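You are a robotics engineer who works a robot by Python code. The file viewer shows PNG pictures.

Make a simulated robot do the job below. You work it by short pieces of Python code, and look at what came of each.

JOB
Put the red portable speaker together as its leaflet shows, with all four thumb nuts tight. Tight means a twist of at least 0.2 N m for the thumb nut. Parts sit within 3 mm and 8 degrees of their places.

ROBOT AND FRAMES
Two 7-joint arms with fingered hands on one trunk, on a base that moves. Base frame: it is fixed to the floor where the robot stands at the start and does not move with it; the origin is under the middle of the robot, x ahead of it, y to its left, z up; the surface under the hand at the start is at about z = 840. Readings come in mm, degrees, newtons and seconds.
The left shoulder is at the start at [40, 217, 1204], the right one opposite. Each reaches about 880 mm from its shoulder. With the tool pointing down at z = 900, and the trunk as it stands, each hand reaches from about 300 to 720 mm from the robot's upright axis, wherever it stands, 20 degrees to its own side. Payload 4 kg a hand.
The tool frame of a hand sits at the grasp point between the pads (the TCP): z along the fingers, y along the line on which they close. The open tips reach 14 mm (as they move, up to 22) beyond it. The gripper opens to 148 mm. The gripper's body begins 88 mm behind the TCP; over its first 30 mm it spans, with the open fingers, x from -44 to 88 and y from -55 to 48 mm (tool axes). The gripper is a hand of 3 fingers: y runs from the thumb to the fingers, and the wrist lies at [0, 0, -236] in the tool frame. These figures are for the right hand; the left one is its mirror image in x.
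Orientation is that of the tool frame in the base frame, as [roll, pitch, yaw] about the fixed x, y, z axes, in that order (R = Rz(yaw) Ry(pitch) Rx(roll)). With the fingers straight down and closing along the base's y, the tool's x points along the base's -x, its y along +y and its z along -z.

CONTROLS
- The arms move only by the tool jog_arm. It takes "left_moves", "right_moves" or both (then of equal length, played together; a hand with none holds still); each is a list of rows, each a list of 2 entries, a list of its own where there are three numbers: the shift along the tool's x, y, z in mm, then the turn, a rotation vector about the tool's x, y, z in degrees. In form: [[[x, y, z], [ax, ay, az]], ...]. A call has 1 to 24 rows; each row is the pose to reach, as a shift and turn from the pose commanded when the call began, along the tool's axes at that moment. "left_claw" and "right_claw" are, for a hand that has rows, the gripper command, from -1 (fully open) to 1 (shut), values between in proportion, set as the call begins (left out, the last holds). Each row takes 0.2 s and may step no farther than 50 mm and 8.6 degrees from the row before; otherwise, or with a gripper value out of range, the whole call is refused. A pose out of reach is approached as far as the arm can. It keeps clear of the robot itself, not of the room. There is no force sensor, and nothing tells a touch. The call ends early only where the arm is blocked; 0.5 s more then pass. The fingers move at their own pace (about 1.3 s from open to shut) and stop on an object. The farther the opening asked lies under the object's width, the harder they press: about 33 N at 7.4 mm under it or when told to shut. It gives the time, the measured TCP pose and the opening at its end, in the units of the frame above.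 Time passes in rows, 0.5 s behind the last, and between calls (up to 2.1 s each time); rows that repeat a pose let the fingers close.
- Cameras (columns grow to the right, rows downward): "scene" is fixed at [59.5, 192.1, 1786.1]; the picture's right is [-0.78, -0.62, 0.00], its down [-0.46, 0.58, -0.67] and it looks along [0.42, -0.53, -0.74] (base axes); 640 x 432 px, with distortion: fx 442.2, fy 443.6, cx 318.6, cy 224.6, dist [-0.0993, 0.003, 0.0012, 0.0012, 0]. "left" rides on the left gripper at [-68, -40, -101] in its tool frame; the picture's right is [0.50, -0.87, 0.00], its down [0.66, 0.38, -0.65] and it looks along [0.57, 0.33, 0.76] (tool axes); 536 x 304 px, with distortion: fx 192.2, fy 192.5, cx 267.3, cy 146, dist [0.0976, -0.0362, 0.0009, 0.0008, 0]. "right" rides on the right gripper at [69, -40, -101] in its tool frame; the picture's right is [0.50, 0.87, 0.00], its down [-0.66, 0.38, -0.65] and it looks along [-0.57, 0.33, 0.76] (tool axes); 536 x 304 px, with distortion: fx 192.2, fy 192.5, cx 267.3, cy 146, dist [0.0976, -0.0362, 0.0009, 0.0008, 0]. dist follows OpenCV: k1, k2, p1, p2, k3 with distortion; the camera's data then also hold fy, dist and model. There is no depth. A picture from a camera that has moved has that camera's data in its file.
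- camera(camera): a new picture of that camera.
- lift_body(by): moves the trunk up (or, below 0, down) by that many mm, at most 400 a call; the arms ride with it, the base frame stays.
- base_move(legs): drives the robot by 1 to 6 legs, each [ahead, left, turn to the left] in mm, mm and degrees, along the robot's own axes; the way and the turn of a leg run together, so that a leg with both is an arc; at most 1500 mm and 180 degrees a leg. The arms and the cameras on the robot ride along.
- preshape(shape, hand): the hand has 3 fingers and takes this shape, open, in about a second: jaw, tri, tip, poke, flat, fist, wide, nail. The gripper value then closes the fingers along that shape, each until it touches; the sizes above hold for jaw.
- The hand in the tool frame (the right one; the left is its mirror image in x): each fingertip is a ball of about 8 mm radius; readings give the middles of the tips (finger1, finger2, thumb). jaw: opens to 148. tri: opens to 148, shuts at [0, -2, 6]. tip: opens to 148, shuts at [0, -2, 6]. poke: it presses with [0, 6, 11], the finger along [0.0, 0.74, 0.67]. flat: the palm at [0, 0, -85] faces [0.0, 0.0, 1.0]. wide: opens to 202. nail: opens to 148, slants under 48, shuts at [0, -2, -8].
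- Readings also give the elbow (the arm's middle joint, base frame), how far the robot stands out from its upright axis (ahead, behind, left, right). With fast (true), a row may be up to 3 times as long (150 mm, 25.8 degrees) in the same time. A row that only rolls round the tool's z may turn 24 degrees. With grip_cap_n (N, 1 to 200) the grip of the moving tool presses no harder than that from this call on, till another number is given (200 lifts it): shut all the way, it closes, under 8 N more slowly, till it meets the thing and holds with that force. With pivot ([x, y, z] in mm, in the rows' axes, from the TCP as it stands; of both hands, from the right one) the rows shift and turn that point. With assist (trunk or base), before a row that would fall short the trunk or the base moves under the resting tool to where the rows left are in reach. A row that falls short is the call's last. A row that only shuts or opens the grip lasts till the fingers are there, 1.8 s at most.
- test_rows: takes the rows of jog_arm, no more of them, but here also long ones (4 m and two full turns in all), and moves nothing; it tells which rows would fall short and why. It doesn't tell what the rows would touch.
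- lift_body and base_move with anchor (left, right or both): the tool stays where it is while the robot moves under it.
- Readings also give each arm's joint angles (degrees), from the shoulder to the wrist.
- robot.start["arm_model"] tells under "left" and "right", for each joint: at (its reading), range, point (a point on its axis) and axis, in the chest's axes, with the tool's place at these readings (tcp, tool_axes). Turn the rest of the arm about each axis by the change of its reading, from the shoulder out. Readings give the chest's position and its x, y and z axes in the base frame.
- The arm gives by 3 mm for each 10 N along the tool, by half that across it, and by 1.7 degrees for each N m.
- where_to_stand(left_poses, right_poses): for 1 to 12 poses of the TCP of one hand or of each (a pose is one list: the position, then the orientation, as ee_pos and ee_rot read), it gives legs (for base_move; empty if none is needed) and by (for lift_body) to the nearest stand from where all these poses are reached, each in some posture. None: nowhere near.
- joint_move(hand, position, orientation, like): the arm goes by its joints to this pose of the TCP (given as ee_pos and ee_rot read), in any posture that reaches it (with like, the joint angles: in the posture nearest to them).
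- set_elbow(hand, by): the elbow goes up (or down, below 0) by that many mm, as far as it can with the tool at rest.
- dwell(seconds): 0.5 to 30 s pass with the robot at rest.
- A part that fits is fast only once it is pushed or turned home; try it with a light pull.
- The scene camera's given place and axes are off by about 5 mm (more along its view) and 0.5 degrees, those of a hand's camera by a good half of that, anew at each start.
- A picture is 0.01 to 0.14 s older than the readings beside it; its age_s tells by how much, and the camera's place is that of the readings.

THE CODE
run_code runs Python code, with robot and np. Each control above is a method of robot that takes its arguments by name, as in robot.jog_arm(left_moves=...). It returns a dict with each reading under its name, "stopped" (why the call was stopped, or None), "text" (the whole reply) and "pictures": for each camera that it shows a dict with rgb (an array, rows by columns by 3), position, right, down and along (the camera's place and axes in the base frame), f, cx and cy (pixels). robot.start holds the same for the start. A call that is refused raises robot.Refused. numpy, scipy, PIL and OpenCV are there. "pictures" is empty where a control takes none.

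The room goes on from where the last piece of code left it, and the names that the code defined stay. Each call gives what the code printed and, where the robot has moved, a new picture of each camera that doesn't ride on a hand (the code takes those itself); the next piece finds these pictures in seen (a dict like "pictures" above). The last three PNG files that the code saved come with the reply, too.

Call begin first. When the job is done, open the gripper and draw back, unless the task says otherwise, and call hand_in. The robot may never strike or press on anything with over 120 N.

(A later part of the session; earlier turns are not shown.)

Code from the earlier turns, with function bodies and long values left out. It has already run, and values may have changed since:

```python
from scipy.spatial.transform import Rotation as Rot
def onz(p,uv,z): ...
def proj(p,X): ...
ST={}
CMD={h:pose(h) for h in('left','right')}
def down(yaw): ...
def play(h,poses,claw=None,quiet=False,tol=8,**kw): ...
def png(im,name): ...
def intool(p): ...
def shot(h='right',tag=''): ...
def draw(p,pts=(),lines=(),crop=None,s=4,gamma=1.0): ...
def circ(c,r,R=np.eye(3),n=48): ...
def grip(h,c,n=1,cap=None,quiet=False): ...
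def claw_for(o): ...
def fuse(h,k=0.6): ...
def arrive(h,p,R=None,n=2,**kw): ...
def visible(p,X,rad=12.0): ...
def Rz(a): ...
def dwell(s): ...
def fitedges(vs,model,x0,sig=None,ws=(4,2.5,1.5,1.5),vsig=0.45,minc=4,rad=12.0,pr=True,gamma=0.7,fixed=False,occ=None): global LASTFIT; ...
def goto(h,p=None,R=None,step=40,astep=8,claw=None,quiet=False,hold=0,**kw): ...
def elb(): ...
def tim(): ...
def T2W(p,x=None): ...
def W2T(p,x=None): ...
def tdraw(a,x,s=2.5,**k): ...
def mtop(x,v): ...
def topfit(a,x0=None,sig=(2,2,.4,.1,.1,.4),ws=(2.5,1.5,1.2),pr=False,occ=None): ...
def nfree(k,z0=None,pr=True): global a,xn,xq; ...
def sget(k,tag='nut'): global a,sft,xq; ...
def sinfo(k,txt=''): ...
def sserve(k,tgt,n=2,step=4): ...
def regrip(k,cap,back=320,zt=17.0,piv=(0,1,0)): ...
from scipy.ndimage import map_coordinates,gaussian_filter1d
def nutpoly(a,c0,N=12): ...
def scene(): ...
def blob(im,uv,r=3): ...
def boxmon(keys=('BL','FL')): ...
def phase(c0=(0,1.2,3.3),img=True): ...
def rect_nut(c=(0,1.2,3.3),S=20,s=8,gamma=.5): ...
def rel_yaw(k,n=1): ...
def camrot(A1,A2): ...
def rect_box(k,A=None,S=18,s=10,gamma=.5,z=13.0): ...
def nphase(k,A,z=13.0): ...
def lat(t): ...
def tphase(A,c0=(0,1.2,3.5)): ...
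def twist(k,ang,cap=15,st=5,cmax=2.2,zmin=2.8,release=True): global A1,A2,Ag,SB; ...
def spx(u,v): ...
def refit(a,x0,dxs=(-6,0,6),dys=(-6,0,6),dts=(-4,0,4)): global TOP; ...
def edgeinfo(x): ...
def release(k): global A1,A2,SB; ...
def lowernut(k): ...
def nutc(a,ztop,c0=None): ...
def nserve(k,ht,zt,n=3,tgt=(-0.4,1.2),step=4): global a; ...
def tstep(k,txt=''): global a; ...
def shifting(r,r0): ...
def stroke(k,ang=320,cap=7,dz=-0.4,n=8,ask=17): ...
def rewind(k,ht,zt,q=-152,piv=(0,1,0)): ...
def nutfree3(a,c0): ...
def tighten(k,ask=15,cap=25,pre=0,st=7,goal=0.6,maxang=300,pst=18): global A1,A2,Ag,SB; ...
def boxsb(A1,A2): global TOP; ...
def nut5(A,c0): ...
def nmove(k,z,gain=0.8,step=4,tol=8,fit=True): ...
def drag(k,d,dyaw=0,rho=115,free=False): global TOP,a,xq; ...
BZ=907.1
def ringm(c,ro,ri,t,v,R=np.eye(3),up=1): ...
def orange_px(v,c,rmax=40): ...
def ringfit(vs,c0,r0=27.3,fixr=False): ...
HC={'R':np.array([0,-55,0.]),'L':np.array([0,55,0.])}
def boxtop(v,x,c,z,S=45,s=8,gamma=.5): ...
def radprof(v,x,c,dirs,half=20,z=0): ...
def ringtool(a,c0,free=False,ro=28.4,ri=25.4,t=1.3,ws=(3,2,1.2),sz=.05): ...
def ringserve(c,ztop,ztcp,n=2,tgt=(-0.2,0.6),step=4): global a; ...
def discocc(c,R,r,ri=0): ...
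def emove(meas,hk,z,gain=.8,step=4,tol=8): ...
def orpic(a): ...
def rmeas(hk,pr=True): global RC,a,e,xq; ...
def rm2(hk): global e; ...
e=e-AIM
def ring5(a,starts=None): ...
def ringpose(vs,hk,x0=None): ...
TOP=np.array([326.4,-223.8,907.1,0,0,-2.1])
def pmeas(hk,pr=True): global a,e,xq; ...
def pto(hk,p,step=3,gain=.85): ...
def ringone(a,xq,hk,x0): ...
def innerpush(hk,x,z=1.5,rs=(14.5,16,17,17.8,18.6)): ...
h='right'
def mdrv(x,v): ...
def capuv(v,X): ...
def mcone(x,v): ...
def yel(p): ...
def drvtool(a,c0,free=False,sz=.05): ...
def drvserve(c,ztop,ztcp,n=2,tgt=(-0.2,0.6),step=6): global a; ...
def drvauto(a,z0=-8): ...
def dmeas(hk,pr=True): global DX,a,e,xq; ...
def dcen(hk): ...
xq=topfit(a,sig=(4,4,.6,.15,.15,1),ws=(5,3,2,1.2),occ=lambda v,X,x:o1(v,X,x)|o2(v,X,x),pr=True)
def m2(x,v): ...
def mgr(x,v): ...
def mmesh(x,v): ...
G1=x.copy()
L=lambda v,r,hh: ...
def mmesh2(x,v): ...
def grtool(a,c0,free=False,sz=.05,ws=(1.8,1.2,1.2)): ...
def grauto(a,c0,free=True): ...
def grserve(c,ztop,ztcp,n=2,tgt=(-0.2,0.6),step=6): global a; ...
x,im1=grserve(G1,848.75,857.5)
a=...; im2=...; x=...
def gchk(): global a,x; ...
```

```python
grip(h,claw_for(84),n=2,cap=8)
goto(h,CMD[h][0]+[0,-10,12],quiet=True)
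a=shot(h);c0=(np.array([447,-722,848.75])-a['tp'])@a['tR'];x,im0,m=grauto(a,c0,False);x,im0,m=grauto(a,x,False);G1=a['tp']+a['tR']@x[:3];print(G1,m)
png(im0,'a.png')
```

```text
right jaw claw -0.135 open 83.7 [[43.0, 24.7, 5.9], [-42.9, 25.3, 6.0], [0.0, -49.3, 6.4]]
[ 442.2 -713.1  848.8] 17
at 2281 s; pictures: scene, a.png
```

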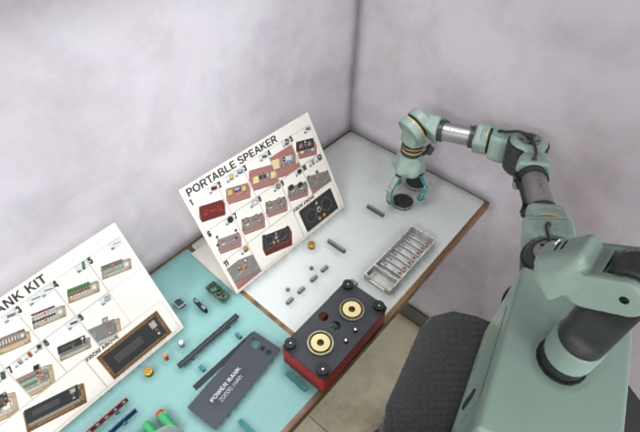

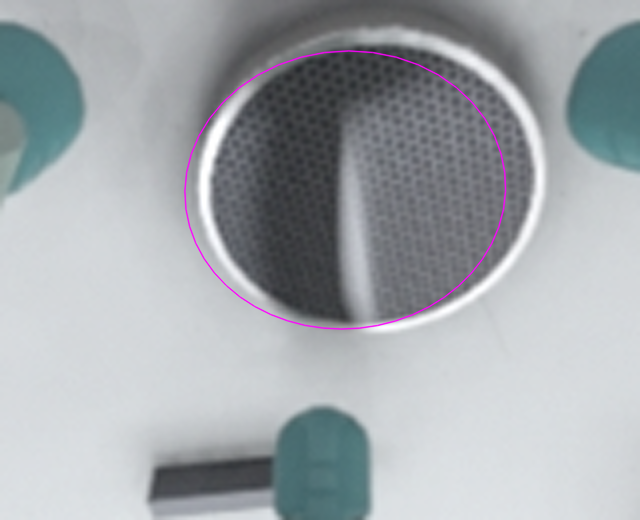

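```python
G1=np.ravel(onz(a,np.array([188+372/4,65+183/4]),848.75));c0=(G1-a['tp'])@a['tR'];x,im0,m=grauto(a,c0,False);G1=a['tp']+a['tR']@x[:3];print(G1,m)
def grdown(G,lagz=0.9):
    global a,x
    x,im1=grserve(G,848.75,866)
    grip(h,claw_for(74),n=2,cap=8)
    x,im1=grserve(G,848.75,857.5)
    l0=(a['tp']-CMD[h][0])[2]
    for i in range(6):
        goto(h,CMD[h][0]+[0,0,-1.2],quiet=True,tol=20);a=shot(h);x,im2,m=grauto(a,(np.r_[G[:2],848.75]-a['tp'])@a['tR'])
        print('tcp',a['tp'].round(1),'lag',(a['tp']-CMD[h][0]).round(1),x.round(1),m,a['tips'][:,2])
        if (a['tp']-CMD[h][0])[2]>lagz and x[2]<6.0: break
    return im2
im1=grdown(G1)
grip(h,claw_for(56),n=3,cap=15);gchk()
for i in range(4):
    goto(h,CMD[h][0]+[0,0,1.5],quiet=True,tol=20);im2=gchk()
    if np.hypot(x[3],x[4])>3 or x[2]>7.5: break
png(np.hstack([im1,im2]),'a.png')
```

```text
[ 437.  -713.2  848.8] 49
grille in tool [-0.3  0.2 16.8] n 49 tcp [ 437.3 -713.9  865.6] lag [-0.6  0.7 -0.4] tips [[43.0, 24.7, 5.9], [-42.9, 25.3, 6.0], [0.0, -49.3, 6.4]]
right jaw claw 0.0 open 73.6 [[37.6, 22.2, 5.7], [-38.0, 21.7, 5.1], [0.3, -44.5, 6.3]]
grille in tool [-0.4  0.8  9.7] n 49 tcp [ 437.7 -713.6  858.5] lag [0.5 0.5 0.2] tips [[39.0, 21.8, 6.2], [-39.2, 22.9, 4.7], [0.3, -44.5, 6.3]]
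tcp [ 437.5 -713.3  857.6] lag [0.3 0.7 0.5] [-0.2  0.8  8.2  0.6  0.3] 49 [6.2 4.7 6.3]
tcp [ 437.  -713.6  856.3] lag [-0.2  0.5  0.3] [ 0.2 -0.1  6.1  0.6  0.4] 49 [6.2 4.7 6.3]
tcp [ 437.  -713.   855.1] lag [-0.2  1.   0.4] [ 0.  -0.9  5.4  0.5  0.3] 49 [6.2 4.7 6.3]
tcp [ 436.9 -712.9  855. ] lag [-0.3  1.1  1.5] [-0.1 -1.1  5.3  0.6  0.2] 49 [6.2 6.2 6.3]
right jaw claw 0.243 open 60.1 [[32.8, 18.3, 5.0], [-32.7, 20.1, 5.1], [-0.6, -36.1, 5.8]]
t 2288.4 tcp [ 436.2 -712.2  854.9] [-0.4 -0.9  5.5 -5.1  0.2] 31 [[32.8, 18.3, 5.0], [-32.7, 20.1, 5.1], [-0.6, -36.1, 5.8]] 60.1
t 2288.9 tcp [ 435.9 -712.2  854.9] [-0.7  0.1  6.7 -5.3 -1.3] 35 [[32.8, 18.3, 5.0], [-34.2, 19.3, 6.8], [-0.6, -36.1, 5.8]] 60.1
at 2289 s; pictures: scene, a.png
```

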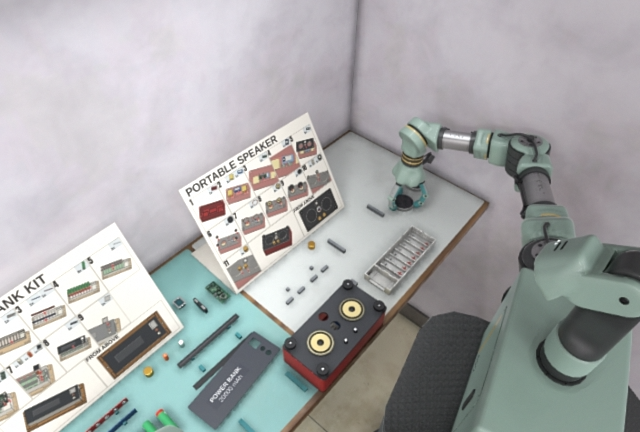

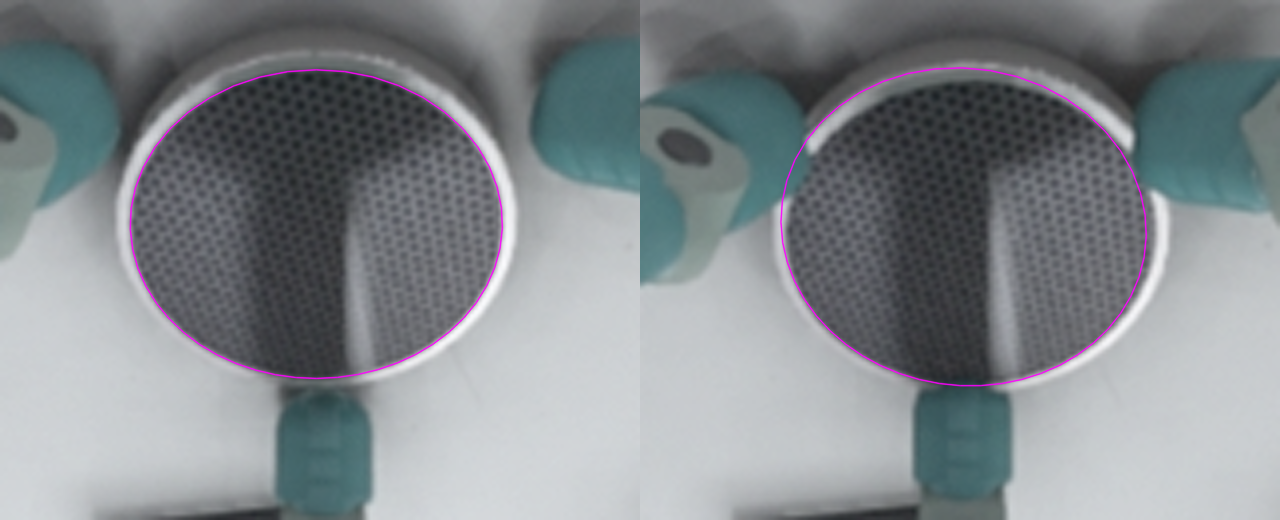

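```python
def grfit(a,c0):
    pt=intool(a);g=np.asarray(a['rgb']).astype(float).mean(2)
    def sc(x,w=1.0):
        R=Rot.from_rotvec(np.radians([x[3],x[4],0])).as_matrix();ok=visible(pt,circ(x[:3],30.88,R,n=72),11.0)
        ui=proj(pt,circ(x[:3],30.88-w,R,n=72))[ok];uo=proj(pt,circ(x[:3],30.88+w,R,n=72))[ok]
        return -np.clip(map_coordinates(g,uo.T[::-1],order=1)-map_coordinates(g,ui.T[::-1],order=1),-60,60).sum()/60
    from scipy.optimize import minimize
    best=None
    for dz in (0,2,5):
        for t in ((0,0),(3,5),(-3,-5)):
            x0=np.r_[c0[0],c0[1],c0[2]+dz,t]
            r=minimize(sc,x0,method='Nelder-Mead',options=dict(initial_simplex=np.vstack([x0,x0+np.diag([1,1,1,2,2])]),xatol=.05,fatol=.01,maxfev=250))
            if best is None or r.fun<best.fun: best=r
    x,_=fitedges([pt],mmesh2,best.x,sig=(2,2,2,3,3),ws=(1.0,1.0),rad=11.0,pr=False,minc=8)
    return x,draw(pt,lines=mmesh2(x,pt),crop=(188,65,348,195),s=4,gamma=.7),LASTFIT['n']
def gchk():
    global a,x
    a=shot(h);x,im,m=grfit(a,[0,.5,5.2]);print('t',ST['clock'],'tcp',a['tp'].round(1),x.round(2),m,a['tips'].tolist(),a['opening']);return im
im1=gchk()
for i in range(4):
    goto(h,CMD[h][0]+[0,0,1.5],quiet=True,tol=20);im2=gchk()
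    if np.hypot(x[3],x[4])>3 or x[2]>7.5: break
png(np.hstack([im1,im2]),'a.png')
```

```text
t 2288.9 tcp [ 435.9 -712.2  854.9] [-0.2  1.6  5.   0.3  0.7] 40 [[32.8, 18.3, 5.0], [-34.2, 19.3, 6.8], [-0.6, -36.1, 5.8]] 60.1
t 2289.4 tcp [ 437.5 -713.7  855.7] [-0.2  1.6  5.   0.4  0.7] 40 [[32.7, 18.7, 4.8], [-34.2, 19.3, 6.8], [-0.6, -36.1, 5.8]] 60.1
t 2290.2 tcp [ 436.6 -713.4  857.7] [-0.6  1.6  4.9  0.2  0.8] 40 [[32.1, 18.8, 4.8], [-34.0, 18.1, 5.9], [-0.6, -36.1, 5.8]] 60.1
t 2290.8 tcp [ 437.5 -712.8  858.8] [-0.5  1.6  5.   0.2  0.7] 40 [[32.1, 18.8, 4.8], [-34.4, 18.9, 5.7], [-0.6, -36.1, 5.8]] 60.1
t 2291.4 tcp [ 437.9 -713.1  861.5] [-0.5  1.6  5.   0.3  0.7] 40 [[32.1, 18.8, 4.8], [-34.4, 18.9, 5.7], [-0.6, -36.1, 5.8]] 60.1
at 2291 s; pictures: scene, a.png
```

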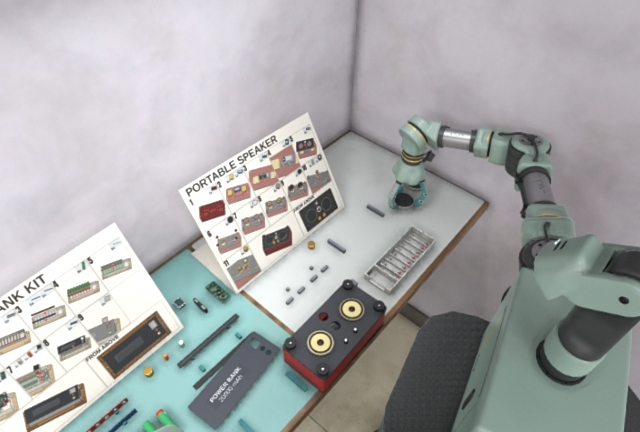

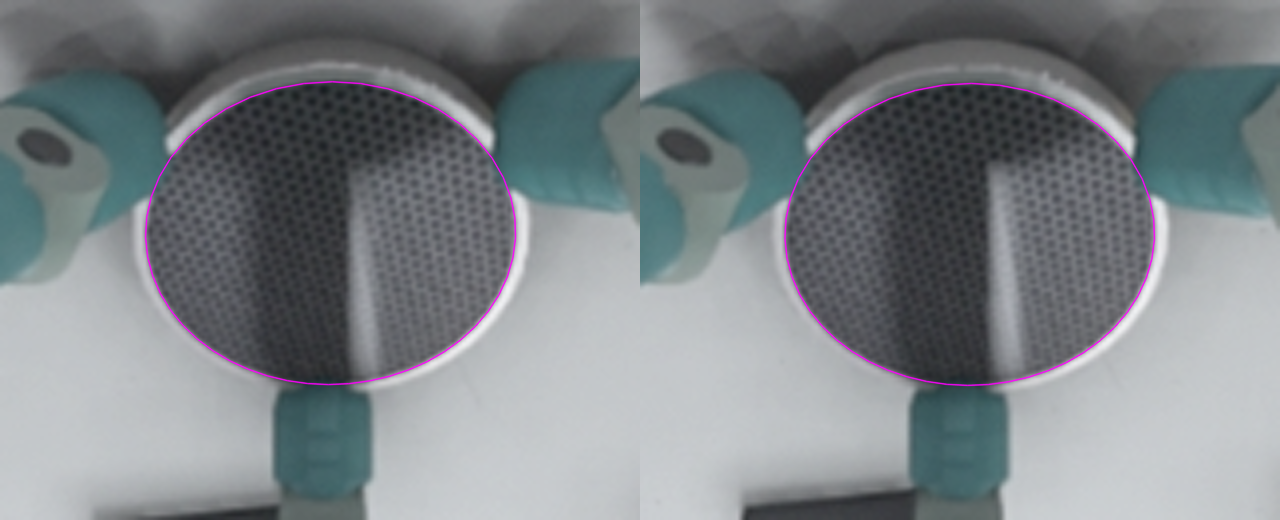

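```python
for d,st in (([-30,0,0],15),([30,0,0],15),([-40,0,0],25),([40,0,0],25),([0,0,8],4),([0,0,-8],4)):
    goto(h,CMD[h][0]+d,step=st,quiet=True);im2=gchk()
    if np.hypot(x[3],x[4])>3 or x[2]>6.5: break
png(im2,'a.png')
```

```text
t 2292.4 tcp [ 406.5 -713.7  860. ] [-0.5  1.6  4.9  0.4  0.8] 40 [[32.1, 18.8, 4.8], [-34.4, 18.9, 5.7], [-0.6, -36.1, 5.8]] 60.1
t 2293.3 tcp [ 436.9 -713.9  860.5] [-0.5  1.6  4.9  0.3  0.8] 40 [[32.1, 18.8, 4.8], [-34.4, 18.9, 5.7], [-0.6, -36.1, 5.8]] 60.1
t 2294.3 tcp [ 400.1 -713.4  860. ] [-0.3  1.9  4.9  0.6  0.7] 39 [[33.2, 19.5, 4.3], [-34.0, 19.8, 5.9], [0.5, -35.9, 4.6]] 60.3
t 2295.2 tcp [ 437.5 -713.7  859.7] [0.1 2.3 5.  1.1 0.2] 41 [[33.0, 18.7, 5.8], [-32.9, 20.4, 6.6], [0.5, -35.9, 4.6]] 60.3
t 2295.9 tcp [ 437.1 -713.4  867.5] [0.  2.3 5.1 1.2 0.1] 39 [[33.0, 18.7, 5.8], [-32.9, 20.4, 6.6], [0.5, -35.9, 4.6]] 60.3
t 2296.6 tcp [ 437.9 -712.5  860.5] [0.  2.3 5.1 1.2 0.1] 39 [[33.0, 18.7, 5.8], [-32.9, 20.4, 6.6], [0.5, -35.9, 4.6]] 60.3
at 2297 s; pictures: scene, a.png
```

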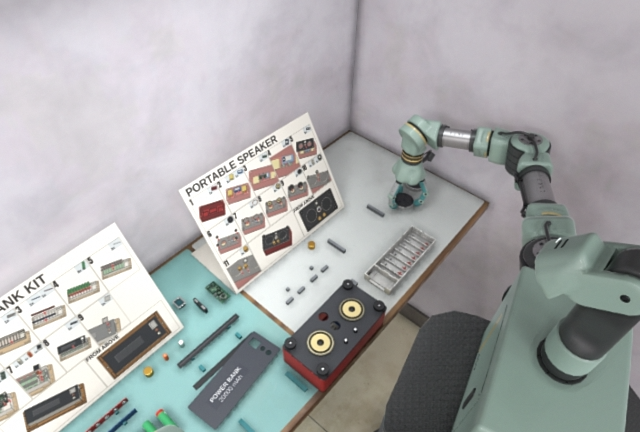

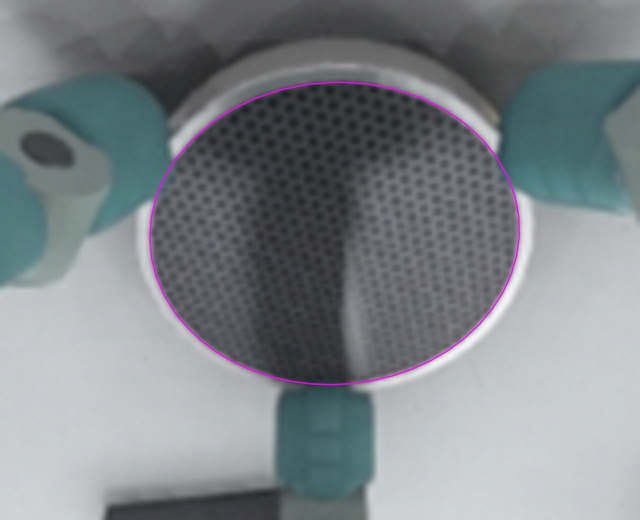

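```python
def smooth(h,p,R=None,vmax=10,amax=3,tol=8):
    p0,R0_=CMD[h];p=np.array(p,float);R=R0_ if R is None else R;rv=Rot.from_matrix(R0_.T@R).as_rotvec()
    L=max(np.linalg.norm(p-p0),np.degrees(np.linalg.norm(rv))*2.0);n=max(int(np.ceil(1.5*L/vmax)),int(np.ceil(np.sqrt(6*L/amax))),1)
    ps=[]
    for i in range(1,n+1):
        t=i/n;s=t*t*(3-2*t);ps.append((p0+(p-p0)*s,R0_@Rot.from_rotvec(rv*s).as_matrix()))
    play(h,ps,quiet=True,tol=tol)
def carry(pts,vmax=12):
    for p,yw in pts:
        smooth(h,p,down(yw),vmax=vmax);im=gchk()
        if np.hypot(x[3],x[4])>3.5 or x[2]>6.3: print('SLIP');return False
    return True
W=T2W(HC['L'],TOP)
ok=carry([([440,-700,880],-132),([440,-570,880],-132),([442,-440,882],-132),([440,-400,945],-132),([400,-270,945],-132),([W[0],W[1],945],-132)])
print(elb());png(draw(a,s=2,gamma=.7),'a.png')
```

```text
t 2298.2 tcp [ 440.2 -699.9  881.4] [0.1 2.3 5.  1.1 0.3] 41 [[33.0, 18.7, 5.8], [-32.9, 20.4, 6.6], [0.5, -35.9, 4.6]] 60.3
t 2301.8 tcp [ 440.1 -570.3  880.4] [ 0.2  2.2  5.1  0.9 -0.3] 41 [[33.0, 20.1, 6.3], [-33.5, 20.4, 5.1], [0.5, -35.9, 4.6]] 60.4
t 2305.7 tcp [ 441.5 -438.9  883.2] [-0.1  2.3  5.1  0.9  0.1] 40 [[33.0, 20.1, 6.3], [-33.9, 18.5, 4.8], [0.5, -35.9, 4.6]] 60.3
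t 2309.4 tcp [ 438.6 -399.1  946.5] [-0.2  2.3  4.8  0.7  0.5] 41 [[32.7, 20.1, 4.7], [-34.8, 19.2, 5.3], [0.5, -35.9, 4.6]] 60.5
t 2313.4 tcp [ 398.4 -270.   947.5] [-0.1  2.2  4.8  0.6  0.5] 40 [[32.7, 20.1, 4.7], [-32.8, 20.0, 5.5], [0.5, -35.9, 4.6]] 60.5
t 2317.0 tcp [ 327.4 -168.4  946.8] [-0.1  2.3  5.   0.7  0.3] 39 [[32.7, 20.1, 4.7], [-34.0, 18.8, 4.6], [0.5, -35.9, 4.6]] 60.2
455
at 2317 s; pictures: scene, a.png
```

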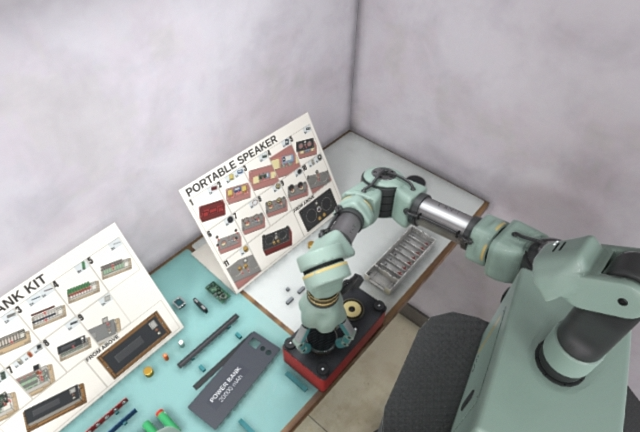

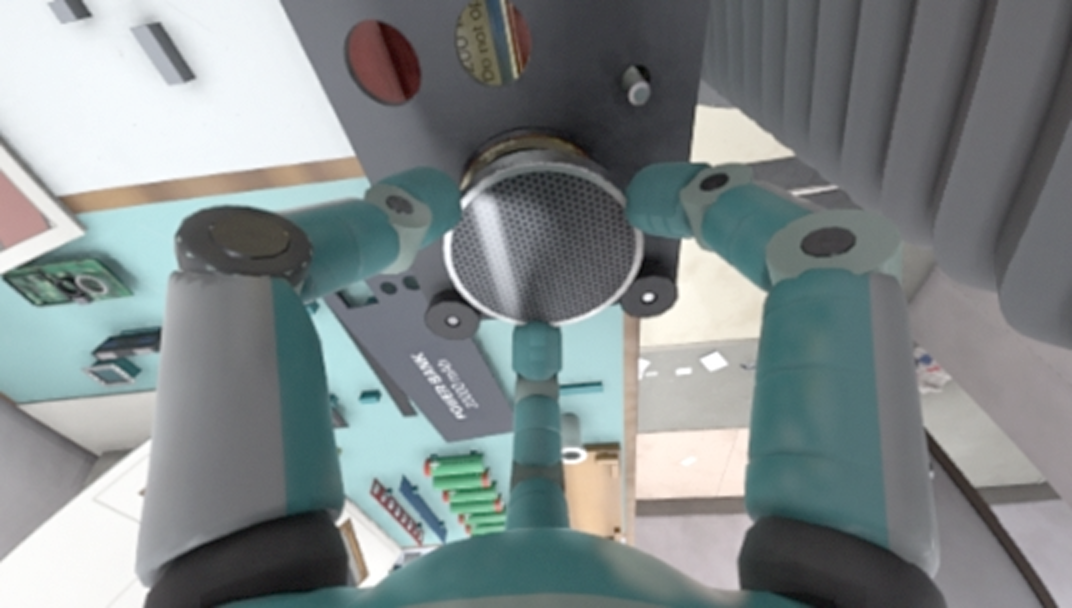

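```python
GX=x.copy()
def gmeas(hk,pr=True):
    global a,xq,e,GX
    a=shot(h,'gr');pt=intool(a)
    GX2,_=fitedges([pt],mmesh2,GX,sig=(2,2,2,3,3),ws=(1.2,1.0),rad=11.0,pr=False,minc=8);m=LASTFIT['n']
    if m<33 or LASTFIT['med']>0.15 or np.abs(GX2-GX).max()>1.0: GX2,_,m=grfit(a,GX)
    GX=GX2;im=draw(pt,lines=mmesh2(GX,pt),crop=(188,55,348,195),s=4,gamma=.6)
    Rd=a['tR']@Rot.from_rotvec(np.radians([GX[3],GX[4],0])).as_matrix();cw=a['tp']+a['tR']@GX[:3]
    o1=discocc(cw,Rd,36);o2=discocc(cw+Rd[:,2]*9.4,Rd,36)
    xq=topfit(a,sig=(2,2,.6,.15,.15,.5),occ=lambda v,X,x:o1(v,X,x)|o2(v,X,x))
    e=W2T(cw+Rd[:,2]*9.4,xq)-HC[hk];ev=e[2];e[2]=a['tp'][2]-BZ-GX[2]-9.9
    n=-Rd[:,2]@Rz(TOP[5])
    if pr: print('bottom - seat',np.array2string(e,precision=2),'zvis %.1f'%ev,'lean',np.degrees(n[:2]).round(1),'| in tool',GX.round(1),m,'lag',(a['tp']-CMD[h][0]).round(1),'box d',(xq-TOP)[[0,1,2,5]].round(1),'n',LASTFIT['n'],a['opening'])
    return im
fuse(h,.8);gmeas('L')
emove(gmeas,'L',15);emove(gmeas,'L',9);im=emove(gmeas,'L',7)
png(im,'b.png');png(tdraw(a,xq,s=2),'a.png')
```

```text
bottom - seat [-3.5   1.24 24.79] zvis 24.6 lean [-0.2  0.5] | in tool [-0.1  2.3  5.   0.6  0.3] 39 lag [-0.2  0.1  0.4] box d [ 0.3  0.5  0.8 -0.4] n 58 60.2
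bottom - seat [-0.45 -0.56 14.64] zvis 15.3 lean [-0.2  0.4] | in tool [0.1 2.3 5.  0.7 0.2] 42 lag [-1.3  0.1 -0. ] box d [-0.9  1.2  0.1 -0.2] n 66 60.2
bottom - seat [-0.37  0.47  9.32] zvis 10.3 lean [-0.2  0.2] | in tool [ 0.3  2.2  4.9  0.5 -0. ] 42 lag [-0.7  0.   0.3] box d [-0.2  0.4 -0.2 -0.3] n 70 60.6
bottom - seat [0.37 0.38 7.21] zvis 8.0 lean [-0.3  0.1] | in tool [ 0.3  2.3  5.   0.5 -0.1] 42 lag [-0.3 -1.   0.5] box d [-0.3 -0.8  0.  -0.4] n 72 60.6
at 2319 s; pictures: scene, b.png, a.png
```

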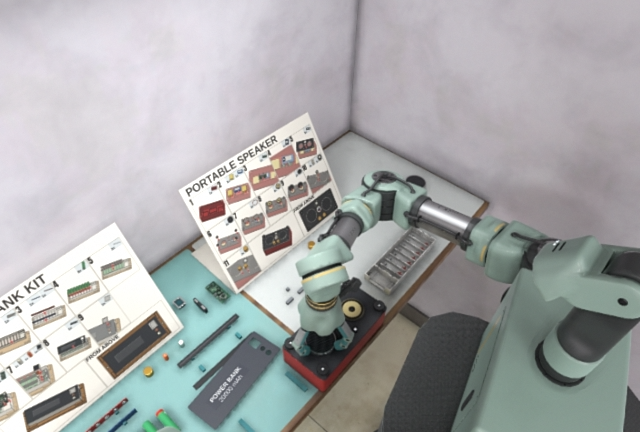

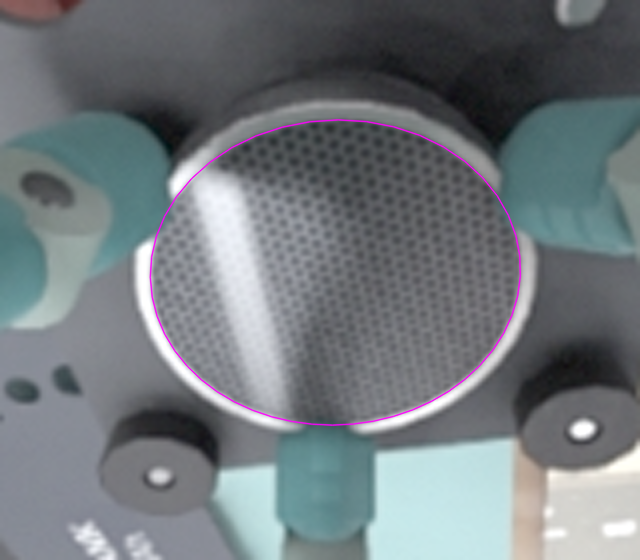

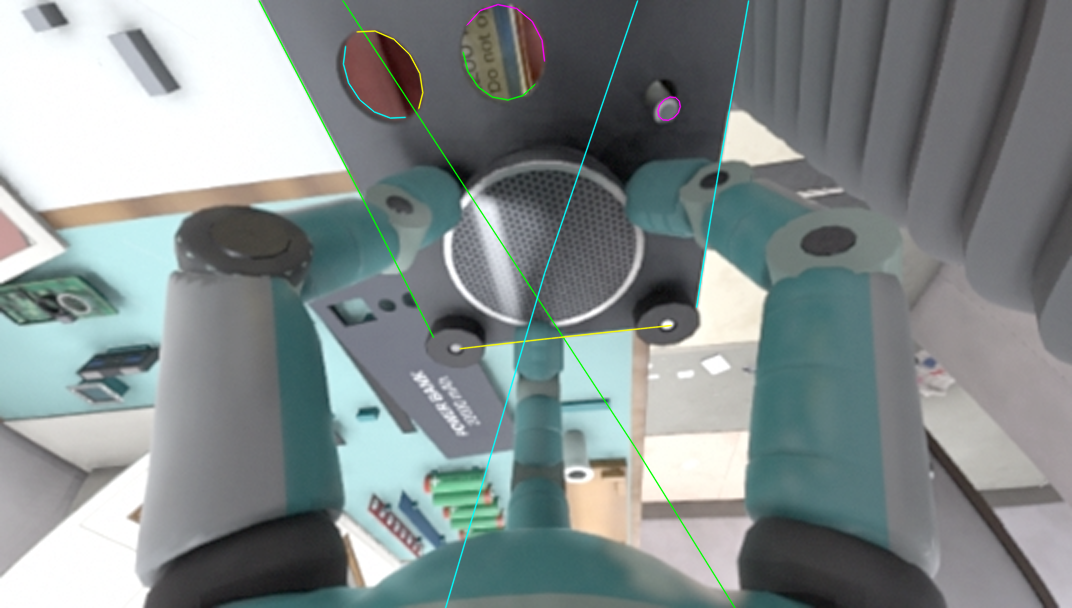

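```python
for z in (5.5,4.2,3,1.8,0.6):
    im=emove(gmeas,'L',z,gain=.6,tol=20)
    if (a['tp']-CMD[h][0])[2]>1.8 or abs(GX[2]-5)>0.8: break
png(im,'b.png')
```

```text
bottom - seat [-0.34  0.65  5.43] zvis 6.5 lean [-0.3  0.2] | in tool [ 0.3  2.2  4.9  0.5 -0. ] 42 lag [-1.2  0.8  0.4] box d [-0.7  0.4 -0.3 -0.4] n 72 60.6
bottom - seat [-0.11  0.28  4.19] zvis 4.3 lean [-0.3  0.2] | in tool [0.3 2.2 4.9 0.5 0. ] 42 lag [-0.7  0.9  0.4] box d [-0.1  0.5  0.6 -0.2] n 65 60.6
bottom - seat [0.52 0.18 2.61] zvis 3.9 lean [-0.2  0.2] | in tool [ 0.3  2.2  4.9  0.5 -0. ] 42 lag [-0.7  1.1  0. ] box d [-0.8  0.7 -0.5 -0.3] n 68 60.6
bottom - seat [0.13 0.17 2.49] zvis 2.7 lean [-0.3  0.3] | in tool [0.1 2.2 4.9 0.5 0.1] 40 lag [-0.8  1.1  0.7] box d [-0.5  0.6  0.5 -0.2] n 67 60.6
bottom - seat [ 0.53 -0.22  0.11] zvis 0.7 lean [-0.2  0.4] | in tool [0.1 2.2 4.9 0.6 0.2] 39 lag [0.1 0.8 0.2] box d [-0.1  0.6  0.2 -0.2] n 67 60.6
at 2322 s; pictures: scene, b.png
```

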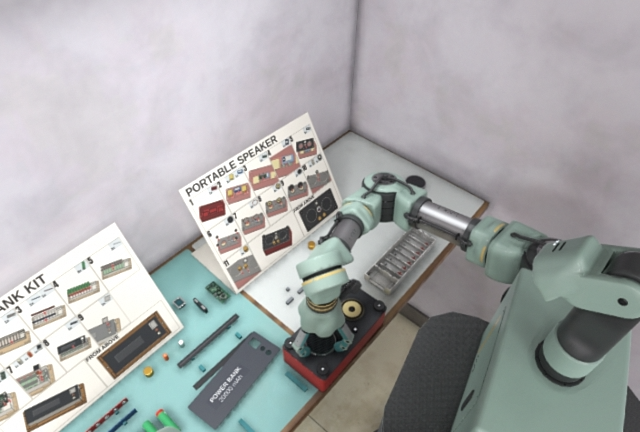

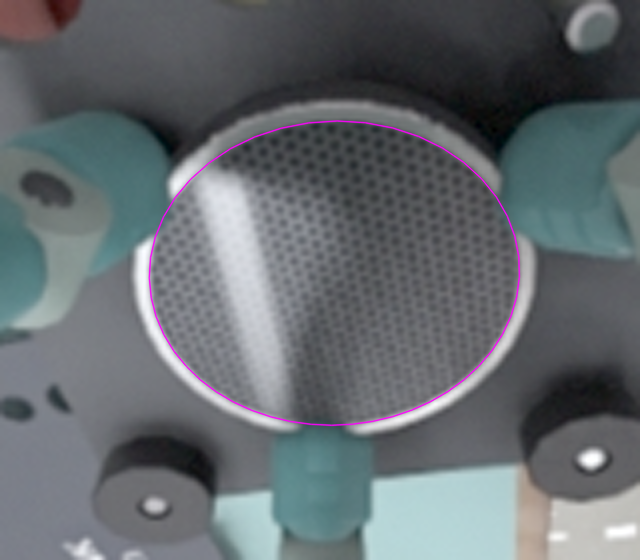

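```python
for i in range(3):
    goto(h,CMD[h][0]+[0,0,-1.3],quiet=True,tol=20);im=gmeas('L')
    if (a['tp']-CMD[h][0])[2]>1.8: break
goto(h,CMD[h][0]+[0,0,1.2],quiet=True,tol=20)
grip(h,claw_for(70),n=2,cap=8);im1=gmeas('L')
goto(h,CMD[h][0]+[0,0,5],quiet=True,tol=20);GX[2]+=4;gmeas('L')
goto(h,CMD[h][0]+[0,0,13],step=5,quiet=True,tol=20);GX[2]+=13;im2=gmeas('L')
png(np.hstack([im1,im2]),'b.png')
```

```text
bottom - seat [-0.16 -0.04 -0.99] zvis -0.1 lean [0.  0.5] | in tool [0.4 1.3 8.3 0.4 0.6] 31 lag [-1.3  1.   3.8] box d [-0.6 -0.2 -0.1 -0.4] n 65 55.2
right jaw claw 0.054 open 71.3 [[36.7, 20.4, 4.5], [-36.8, 22.6, 6.1], [0.8, -44.0, 5.6]]
bottom - seat [-0.09  0.19 -0.42] zvis -0.1 lean [-0.   0.5] | in tool [-0.3  1.9  6.4  0.5  0.4] 47 lag [-1.9  0.7  1.2] box d [-1.1  0.2  0.5 -0.3] n 67 71.3
bottom - seat [-0.05  0.11 -0.48] zvis -0.2 lean [-0.   0.4] | in tool [-0.   2.4 11.3  0.6  0.3] 46 lag [-0.1  0.2  1.1] box d [-0.   0.   0.5 -0.3] n 72 70.8
bottom - seat [-0.03  0.15 -1.04] zvis -0.4 lean [-0.2  0.4] | in tool [-0.4  2.6 24.5  0.5  0.2] 47 lag [-1.2  0.6  0.7] box d [-0.9  0.7  0.2 -0.3] n 76 70.8
at 2326 s; pictures: scene, b.png
```

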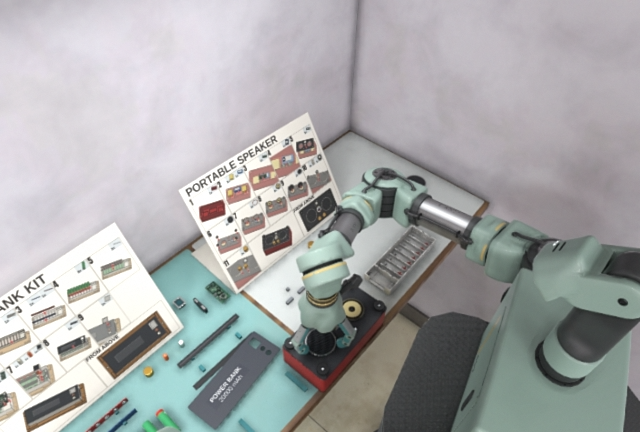

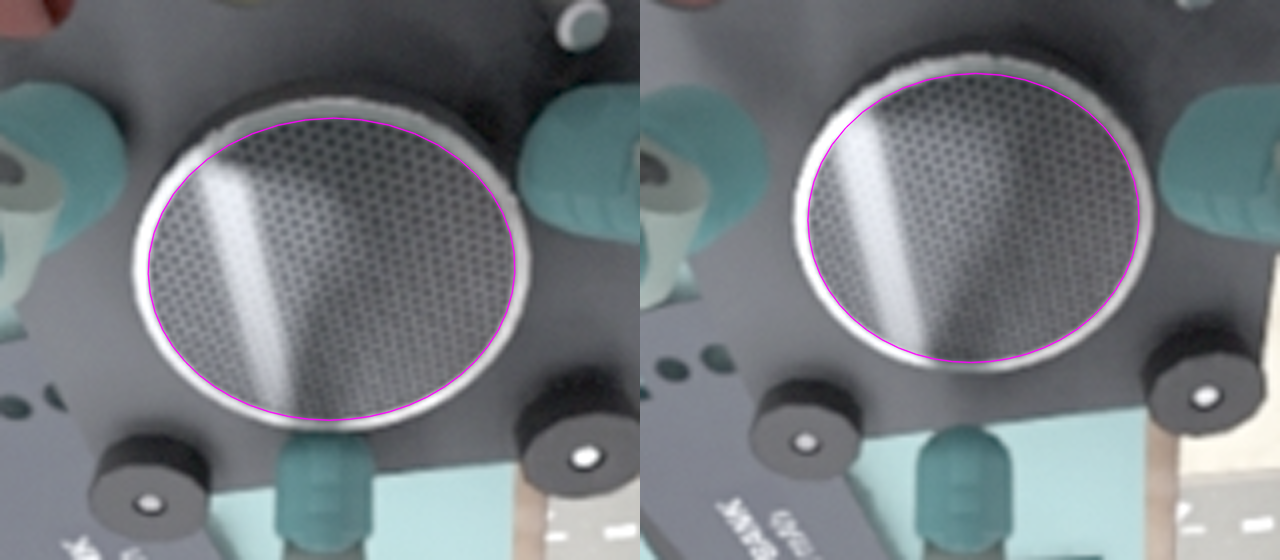

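```python
def presstop(op,z0,lagmax=5,n=6,st=2):
    global a
    grip(h,claw_for(op),n=2,cap=8,quiet=True)
    goto(h,np.r_[CMD[h][0][:2],BZ+z0],step=3,quiet=True,tol=20)
    for i in range(n):
        goto(h,CMD[h][0]+[0,0,-st],quiet=True,tol=20);a=shot(h);lag=a['tp']-CMD[h][0];print('tcp',(a['tp']-[0,0,BZ]).round(1),'lag',lag.round(1),a['tips'][:,2])
        if lag[2]>lagmax: break
    goto(h,CMD[h][0]+[0,0,16],step=4,quiet=True,tol=20)
presstop(40,27,lagmax=4.5)
grip(h,claw_for(84),n=2,cap=8);GX[2]=a['tp'][2]*0+(shot(h)['tp'][2]-BZ-9.4);gmeas('L')
goto(h,[330,-200,985],down(-132),quiet=True)
for p,yw in (([380,-400,990],-150),([430,-560,975],-172),([445,-720,930],-172),([449,-800,890],-172)):
    goto(h,p,down(yw),quiet=True);print(p,elb(),np.array(ST['right_joint angles']).round(0))
    if elb()<95: break
a=fuse(h,.8);png(draw(a,s=2,gamma=.8),'a.png')
```

```text
tcp [ 329.8 -169.8   26.6] lag [-0.8  0.7  1.6] [6.4 6.6 5.7]
tcp [ 330.1 -170.1   25. ] lag [-0.5  0.4  2. ] [6.4 6.6 5.7]
tcp [ 329.7 -170.1   24.8] lag [-0.9  0.4  3.8] [6.4 6.6 5.7]
tcp [ 329.9 -170.2   24.5] lag [-0.7  0.4  5.5] [6.4 6.6 5.7]
right jaw claw -0.135 open 83.0 [[42.2, 24.1, 6.2], [-42.4, 25.4, 6.1], [-0.2, -50.0, 5.8]]
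bottom - seat [-0.16  0.26 -1.59] zvis -0.5 lean [-0.2  0.4] | in tool [-0.8  2.9 27.6  0.6  0.2] 49 lag [-0.9  0.1  0.9] box d [-0.5  0.7 -0.3 -0.3] n 81 83.0
[380, -400, 990] 234 [  86.   57.  -74.  122. -130.  127.   90.]
[430, -560, 975] 163 [  84.   73.  -75.  105. -132.  123.   81.]
[445, -720, 930] 143 [  78.   80.  -76.   81. -129.  111.   56.]
[449, -800, 890] 153 [  74.   77.  -77.   60. -124.  103.   42.]
at 2340 s; pictures: scene, a.png
```

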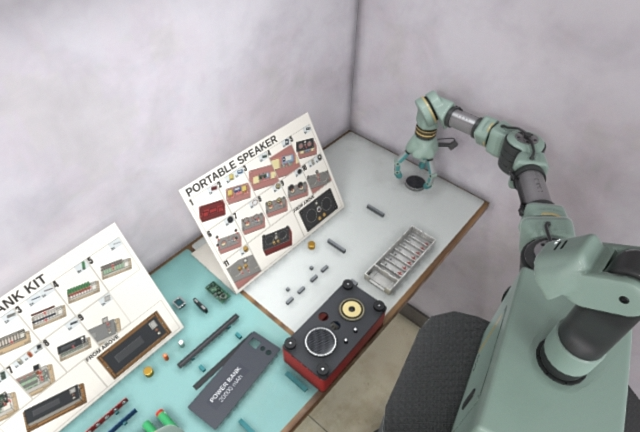

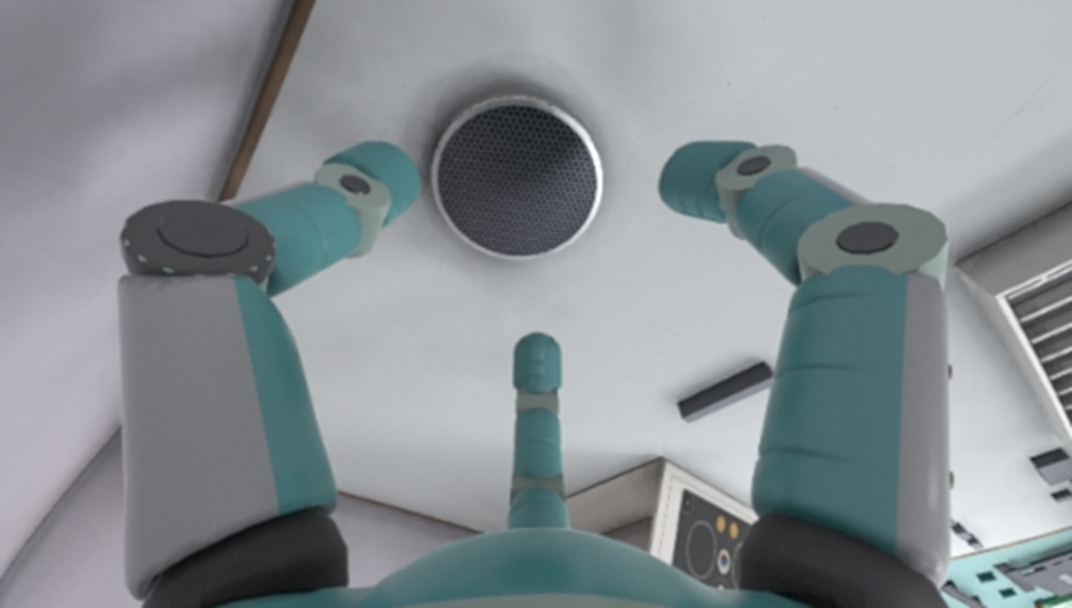

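```python
G2=np.ravel(onz(a,np.array([517/2,180/2]),848.75));c0=(G2-a['tp'])@a['tR'];x,im0,m=grauto(a,c0,False);G2=a['tp']+a['tR']@x[:3];print(G2,m)
goto(h,[449,-780,895],quiet=True);goto(h,[449,-780,895],down(-240),quiet=True)
a=arrive(h,[G2[0],G2[1],880],down(-240),step=15);print(elb())
im1=grdown(G2);print(elb())
png(im1,'a.png')
```

```text
[ 448.8 -812.1  848.7] 49
arrive right [ 448.7 -812.4  880.3] err [-0.2 -0.4  0.3] [-0.2  0.1 -0. ] q [  68.   76.  -70.   57. -127.  104.  107.]
156
grille in tool [-0.8  0.9 17.5] n 49 tcp [ 449.2 -811.1  866.3] lag [0.3 0.2 0.5] tips [[42.2, 24.1, 6.2], [-42.4, 25.4, 6.1], [-0.2, -50.0, 5.8]]
right jaw claw 0.0 open 73.0 [[37.7, 22.1, 5.8], [-39.0, 21.9, 6.5], [0.3, -45.7, 5.8]]
grille in tool [-0.2  0.5  9.6] n 49 tcp [ 449.5 -811.7  858.4] lag [ 0.5 -1.   0.6] tips [[39.0, 22.8, 6.3], [-38.5, 23.0, 5.2], [0.3, -45.7, 5.8]]
tcp [ 449.5 -810.   856.9] lag [0.4 0.7 0.3] [-0.3  1.   7.9 -0.3  0.5] 49 [6.3 5.2 5.8]
tcp [ 449.4 -811.7  856. ] lag [ 0.3 -1.   0.6] [-0.2  0.3  6.1 -0.3  0.4] 49 [6.3 5.2 5.8]
tcp [ 448.  -812.1  854.7] lag [-1.1 -1.4  0.5] [-0.4  1.1  5.5 -0.2  0.4] 49 [6.3 5.2 5.8]
tcp [ 448.  -812.   855.1] lag [-1.  -1.3  2.1] [-0.7  0.9  5.8 -0.1  0.2] 49 [5.5 5.2 5.8]
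158
at 2351 s; pictures: scene, a.png
```

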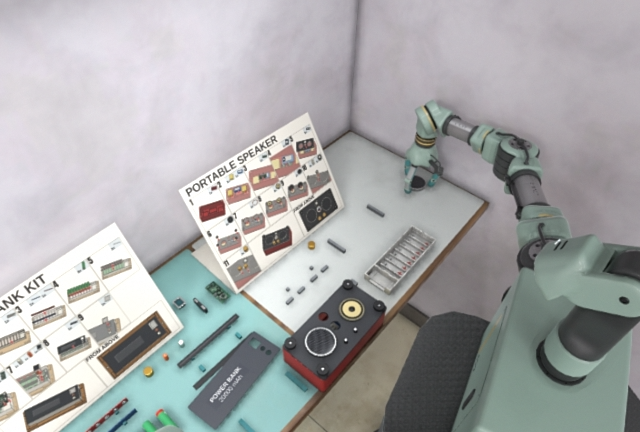

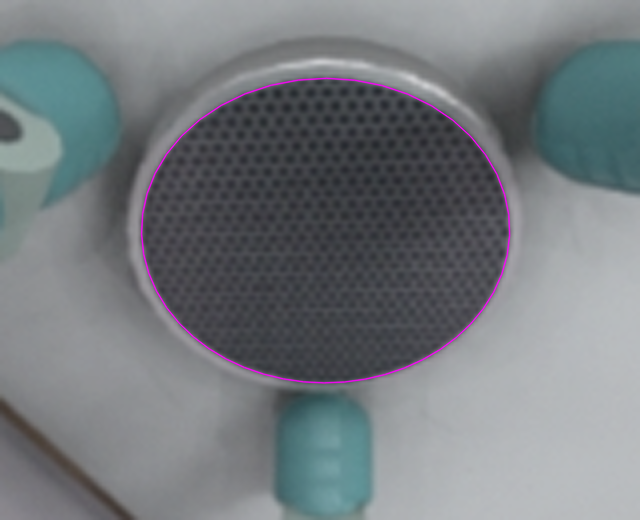

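```python
grip(h,claw_for(56),n=3,cap=15);im1=gchk()
good=True
for i in range(5):
    goto(h,CMD[h][0]+[0,0,1.5],quiet=True,tol=20);im2=gchk()
    if np.hypot(x[3],x[4])>3 or x[2]>7: good=False;break
if good:
    for d,st in (([0,30,0],15),([-20,20,0],15),([20,20,0],15)):
        goto(h,CMD[h][0]+d,step=st,quiet=True);im2=gchk()
        if np.hypot(x[3],x[4])>3 or x[2]>6.5: break
png(np.hstack([im1,im2]),'a.png')
```

```text
right jaw claw 0.243 open 59.1 [[33.5, 20.2, 5.5], [-34.2, 19.9, 5.5], [-0.1, -35.6, 6.2]]
t 2352.9 tcp [ 448.1 -811.9  854.4] [0.3 2.5 5.5 0.  0.4] 41 [[33.5, 20.2, 5.5], [-34.2, 19.9, 5.5], [-0.1, -35.6, 6.2]] 59.1
t 2353.3 tcp [ 447.9 -812.   854.3] [0.3 2.4 5.5 0.1 0.4] 41 [[33.5, 20.2, 5.5], [-32.7, 18.8, 6.0], [-0.1, -35.6, 6.2]] 59.4
t 2354.1 tcp [ 449.9 -810.5  860.4] [ 2.  -1.4 10.  -0.6 -1.1] 32 [[28.6, 15.7, 3.8], [-30.5, 16.0, 3.7], [0.3, -29.7, 4.6]] 54.4
at 2354 s; pictures: scene, a.png
```

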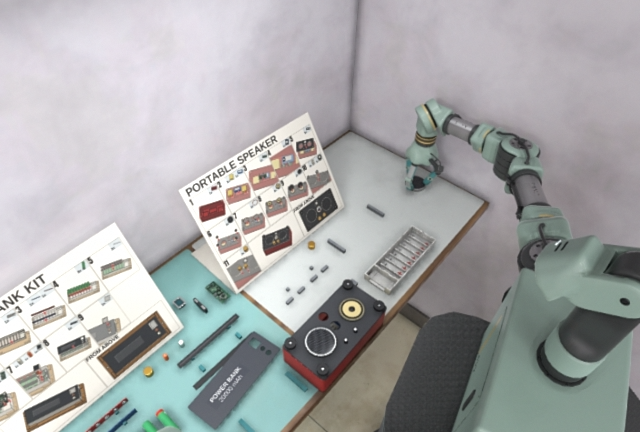

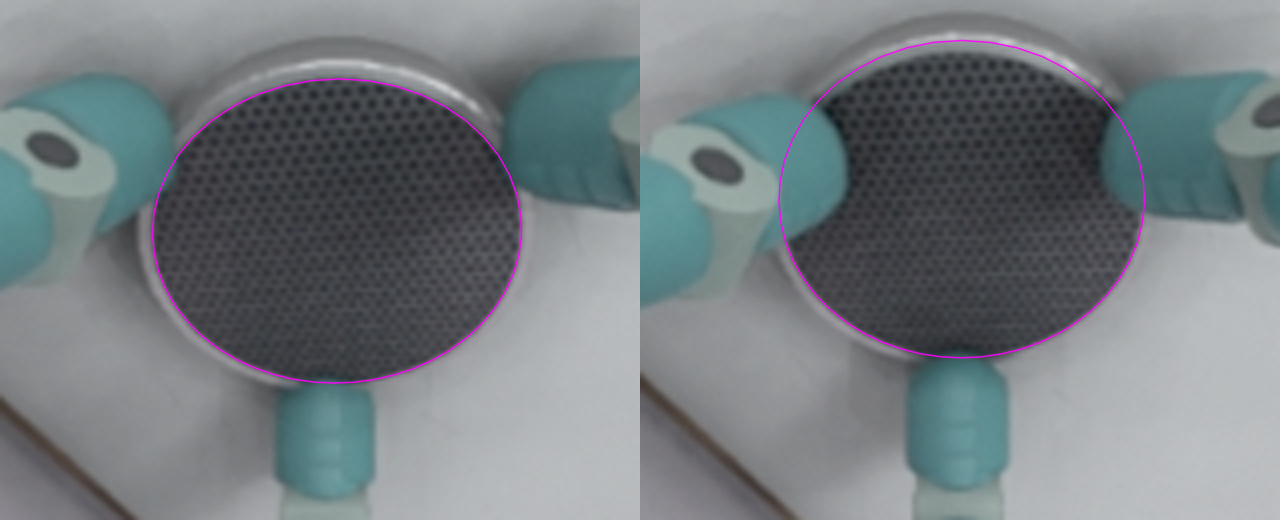

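```python
goto(h,CMD[h][0]+[0,0,10],step=5,quiet=True,tol=20)
grip(h,claw_for(80),n=2,cap=8)
a=shot(h);c0=(G2-a['tp'])@a['tR'];x,im0,m=grauto(a,c0,False);G2=a['tp']+a['tR']@x[:3];print(G2,m)
im1=grdown(G2,lagz=3)
grip(h,claw_for(56),n=3,cap=10);im1=gchk()
good=True
for i in range(7):
    goto(h,CMD[h][0]+[0,0,1.5],quiet=True,tol=20);im2=gchk()
    if np.hypot(x[3],x[4])>3 or x[2]>7: good=False;break
png(np.hstack([im1,im2]),'a.png')
```

```text
right jaw claw -0.081 open 79.2 [[41.3, 24.1, 5.6], [-41.0, 24.0, 5.0], [-0.4, -46.8, 4.5]]
[ 448.3 -810.5  848.8] 49
grille in tool [ 0.7  0.2 17.3] n 49 tcp [ 448.3 -811.2  866.1] lag [ 0.6 -0.4 -0.9] tips [[41.3, 24.1, 5.6], [-41.0, 24.0, 5.0], [-0.4, -46.8, 4.5]]
right jaw claw 0.0 open 73.5 [[38.8, 22.0, 6.1], [-39.2, 22.1, 5.3], [-0.1, -44.7, 5.8]]
grille in tool [-0.1  0.8  8.8] n 49 tcp [ 447.2 -811.2  857.6] lag [-0.6 -1.2 -0.6] tips [[38.8, 22.0, 6.1], [-39.2, 22.1, 5.3], [-0.1, -44.7, 5.8]]
tcp [ 447.2 -811.1  857.5] lag [-0.6 -1.1  0.5] [ 0.   0.6  8.4 -0.1  0.3] 49 [6.1 5.3 5.8]
tcp [ 447.8 -810.8  856.1] lag [ 0.  -0.8  0.3] [ 0.3 -0.   6.5 -0.   0.3] 49 [6.1 5.3 5.8]
tcp [ 448.7 -810.4  854.1] lag [ 1.  -0.4 -0.5] [-0.3  0.1  5.5  0.   0.3] 49 [6.1 5.3 5.8]
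tcp [ 448.9 -810.4  854.2] lag [ 1.2 -0.4  0.8] [-0.2 -0.1  5.5  0.1  0.3] 49 [6.1 5.3 5.8]
tcp [ 448.8 -810.8  855. ] lag [ 1.1 -0.8  2.8] [ 0.  -0.   5.9  0.2  0.4] 49 [6.1 5.3 5.8]
tcp [ 448.7 -810.8  855.4] lag [ 0.9 -0.8  4.4] [ 0.1 -0.3  5.8  0.3  0.5] 49 [6.1 5.3 5.8]
right jaw claw 0.243 open 60.7 [[33.5, 19.7, 5.0], [-35.3, 20.5, 4.8], [-0.2, -34.8, 5.2]]
t 2363.0 tcp [ 450.4 -809.8  854.1] [-0.6  3.9  5.   0.4  0.4] 42 [[33.5, 19.7, 5.0], [-35.3, 20.5, 4.8], [-0.2, -34.8, 5.2]] 60.7
t 2363.5 tcp [ 450.6 -809.2  853.9] [-0.7  3.9  5.   0.2  0.3] 41 [[34.3, 18.3, 5.0], [-35.3, 20.5, 4.8], [0.2, -34.7, 5.1]] 60.7
t 2364.0 tcp [ 447.9 -810.1  854.7] [-0.7  3.8  5.1  0.1  0.1] 39 [[34.3, 18.3, 5.0], [-35.3, 20.5, 4.8], [0.2, -34.7, 5.1]] 60.6
t 2364.4 tcp [ 447.3 -809.7  855.3] [-0.4  3.7  5.5  0.3 -0.7] 41 [[34.3, 18.3, 5.0], [-35.3, 20.5, 4.8], [-0.9, -34.8, 5.1]] 60.2
t 2365.0 tcp [ 448.4 -810.5  858.4] [-0.4  3.8  6.4  1.9 -3.2] 40 [[32.8, 18.4, 5.5], [-35.3, 20.5, 4.8], [-0.4, -34.3, 5.0]] 59.8
at 2365 s; pictures: scene, a.png
```

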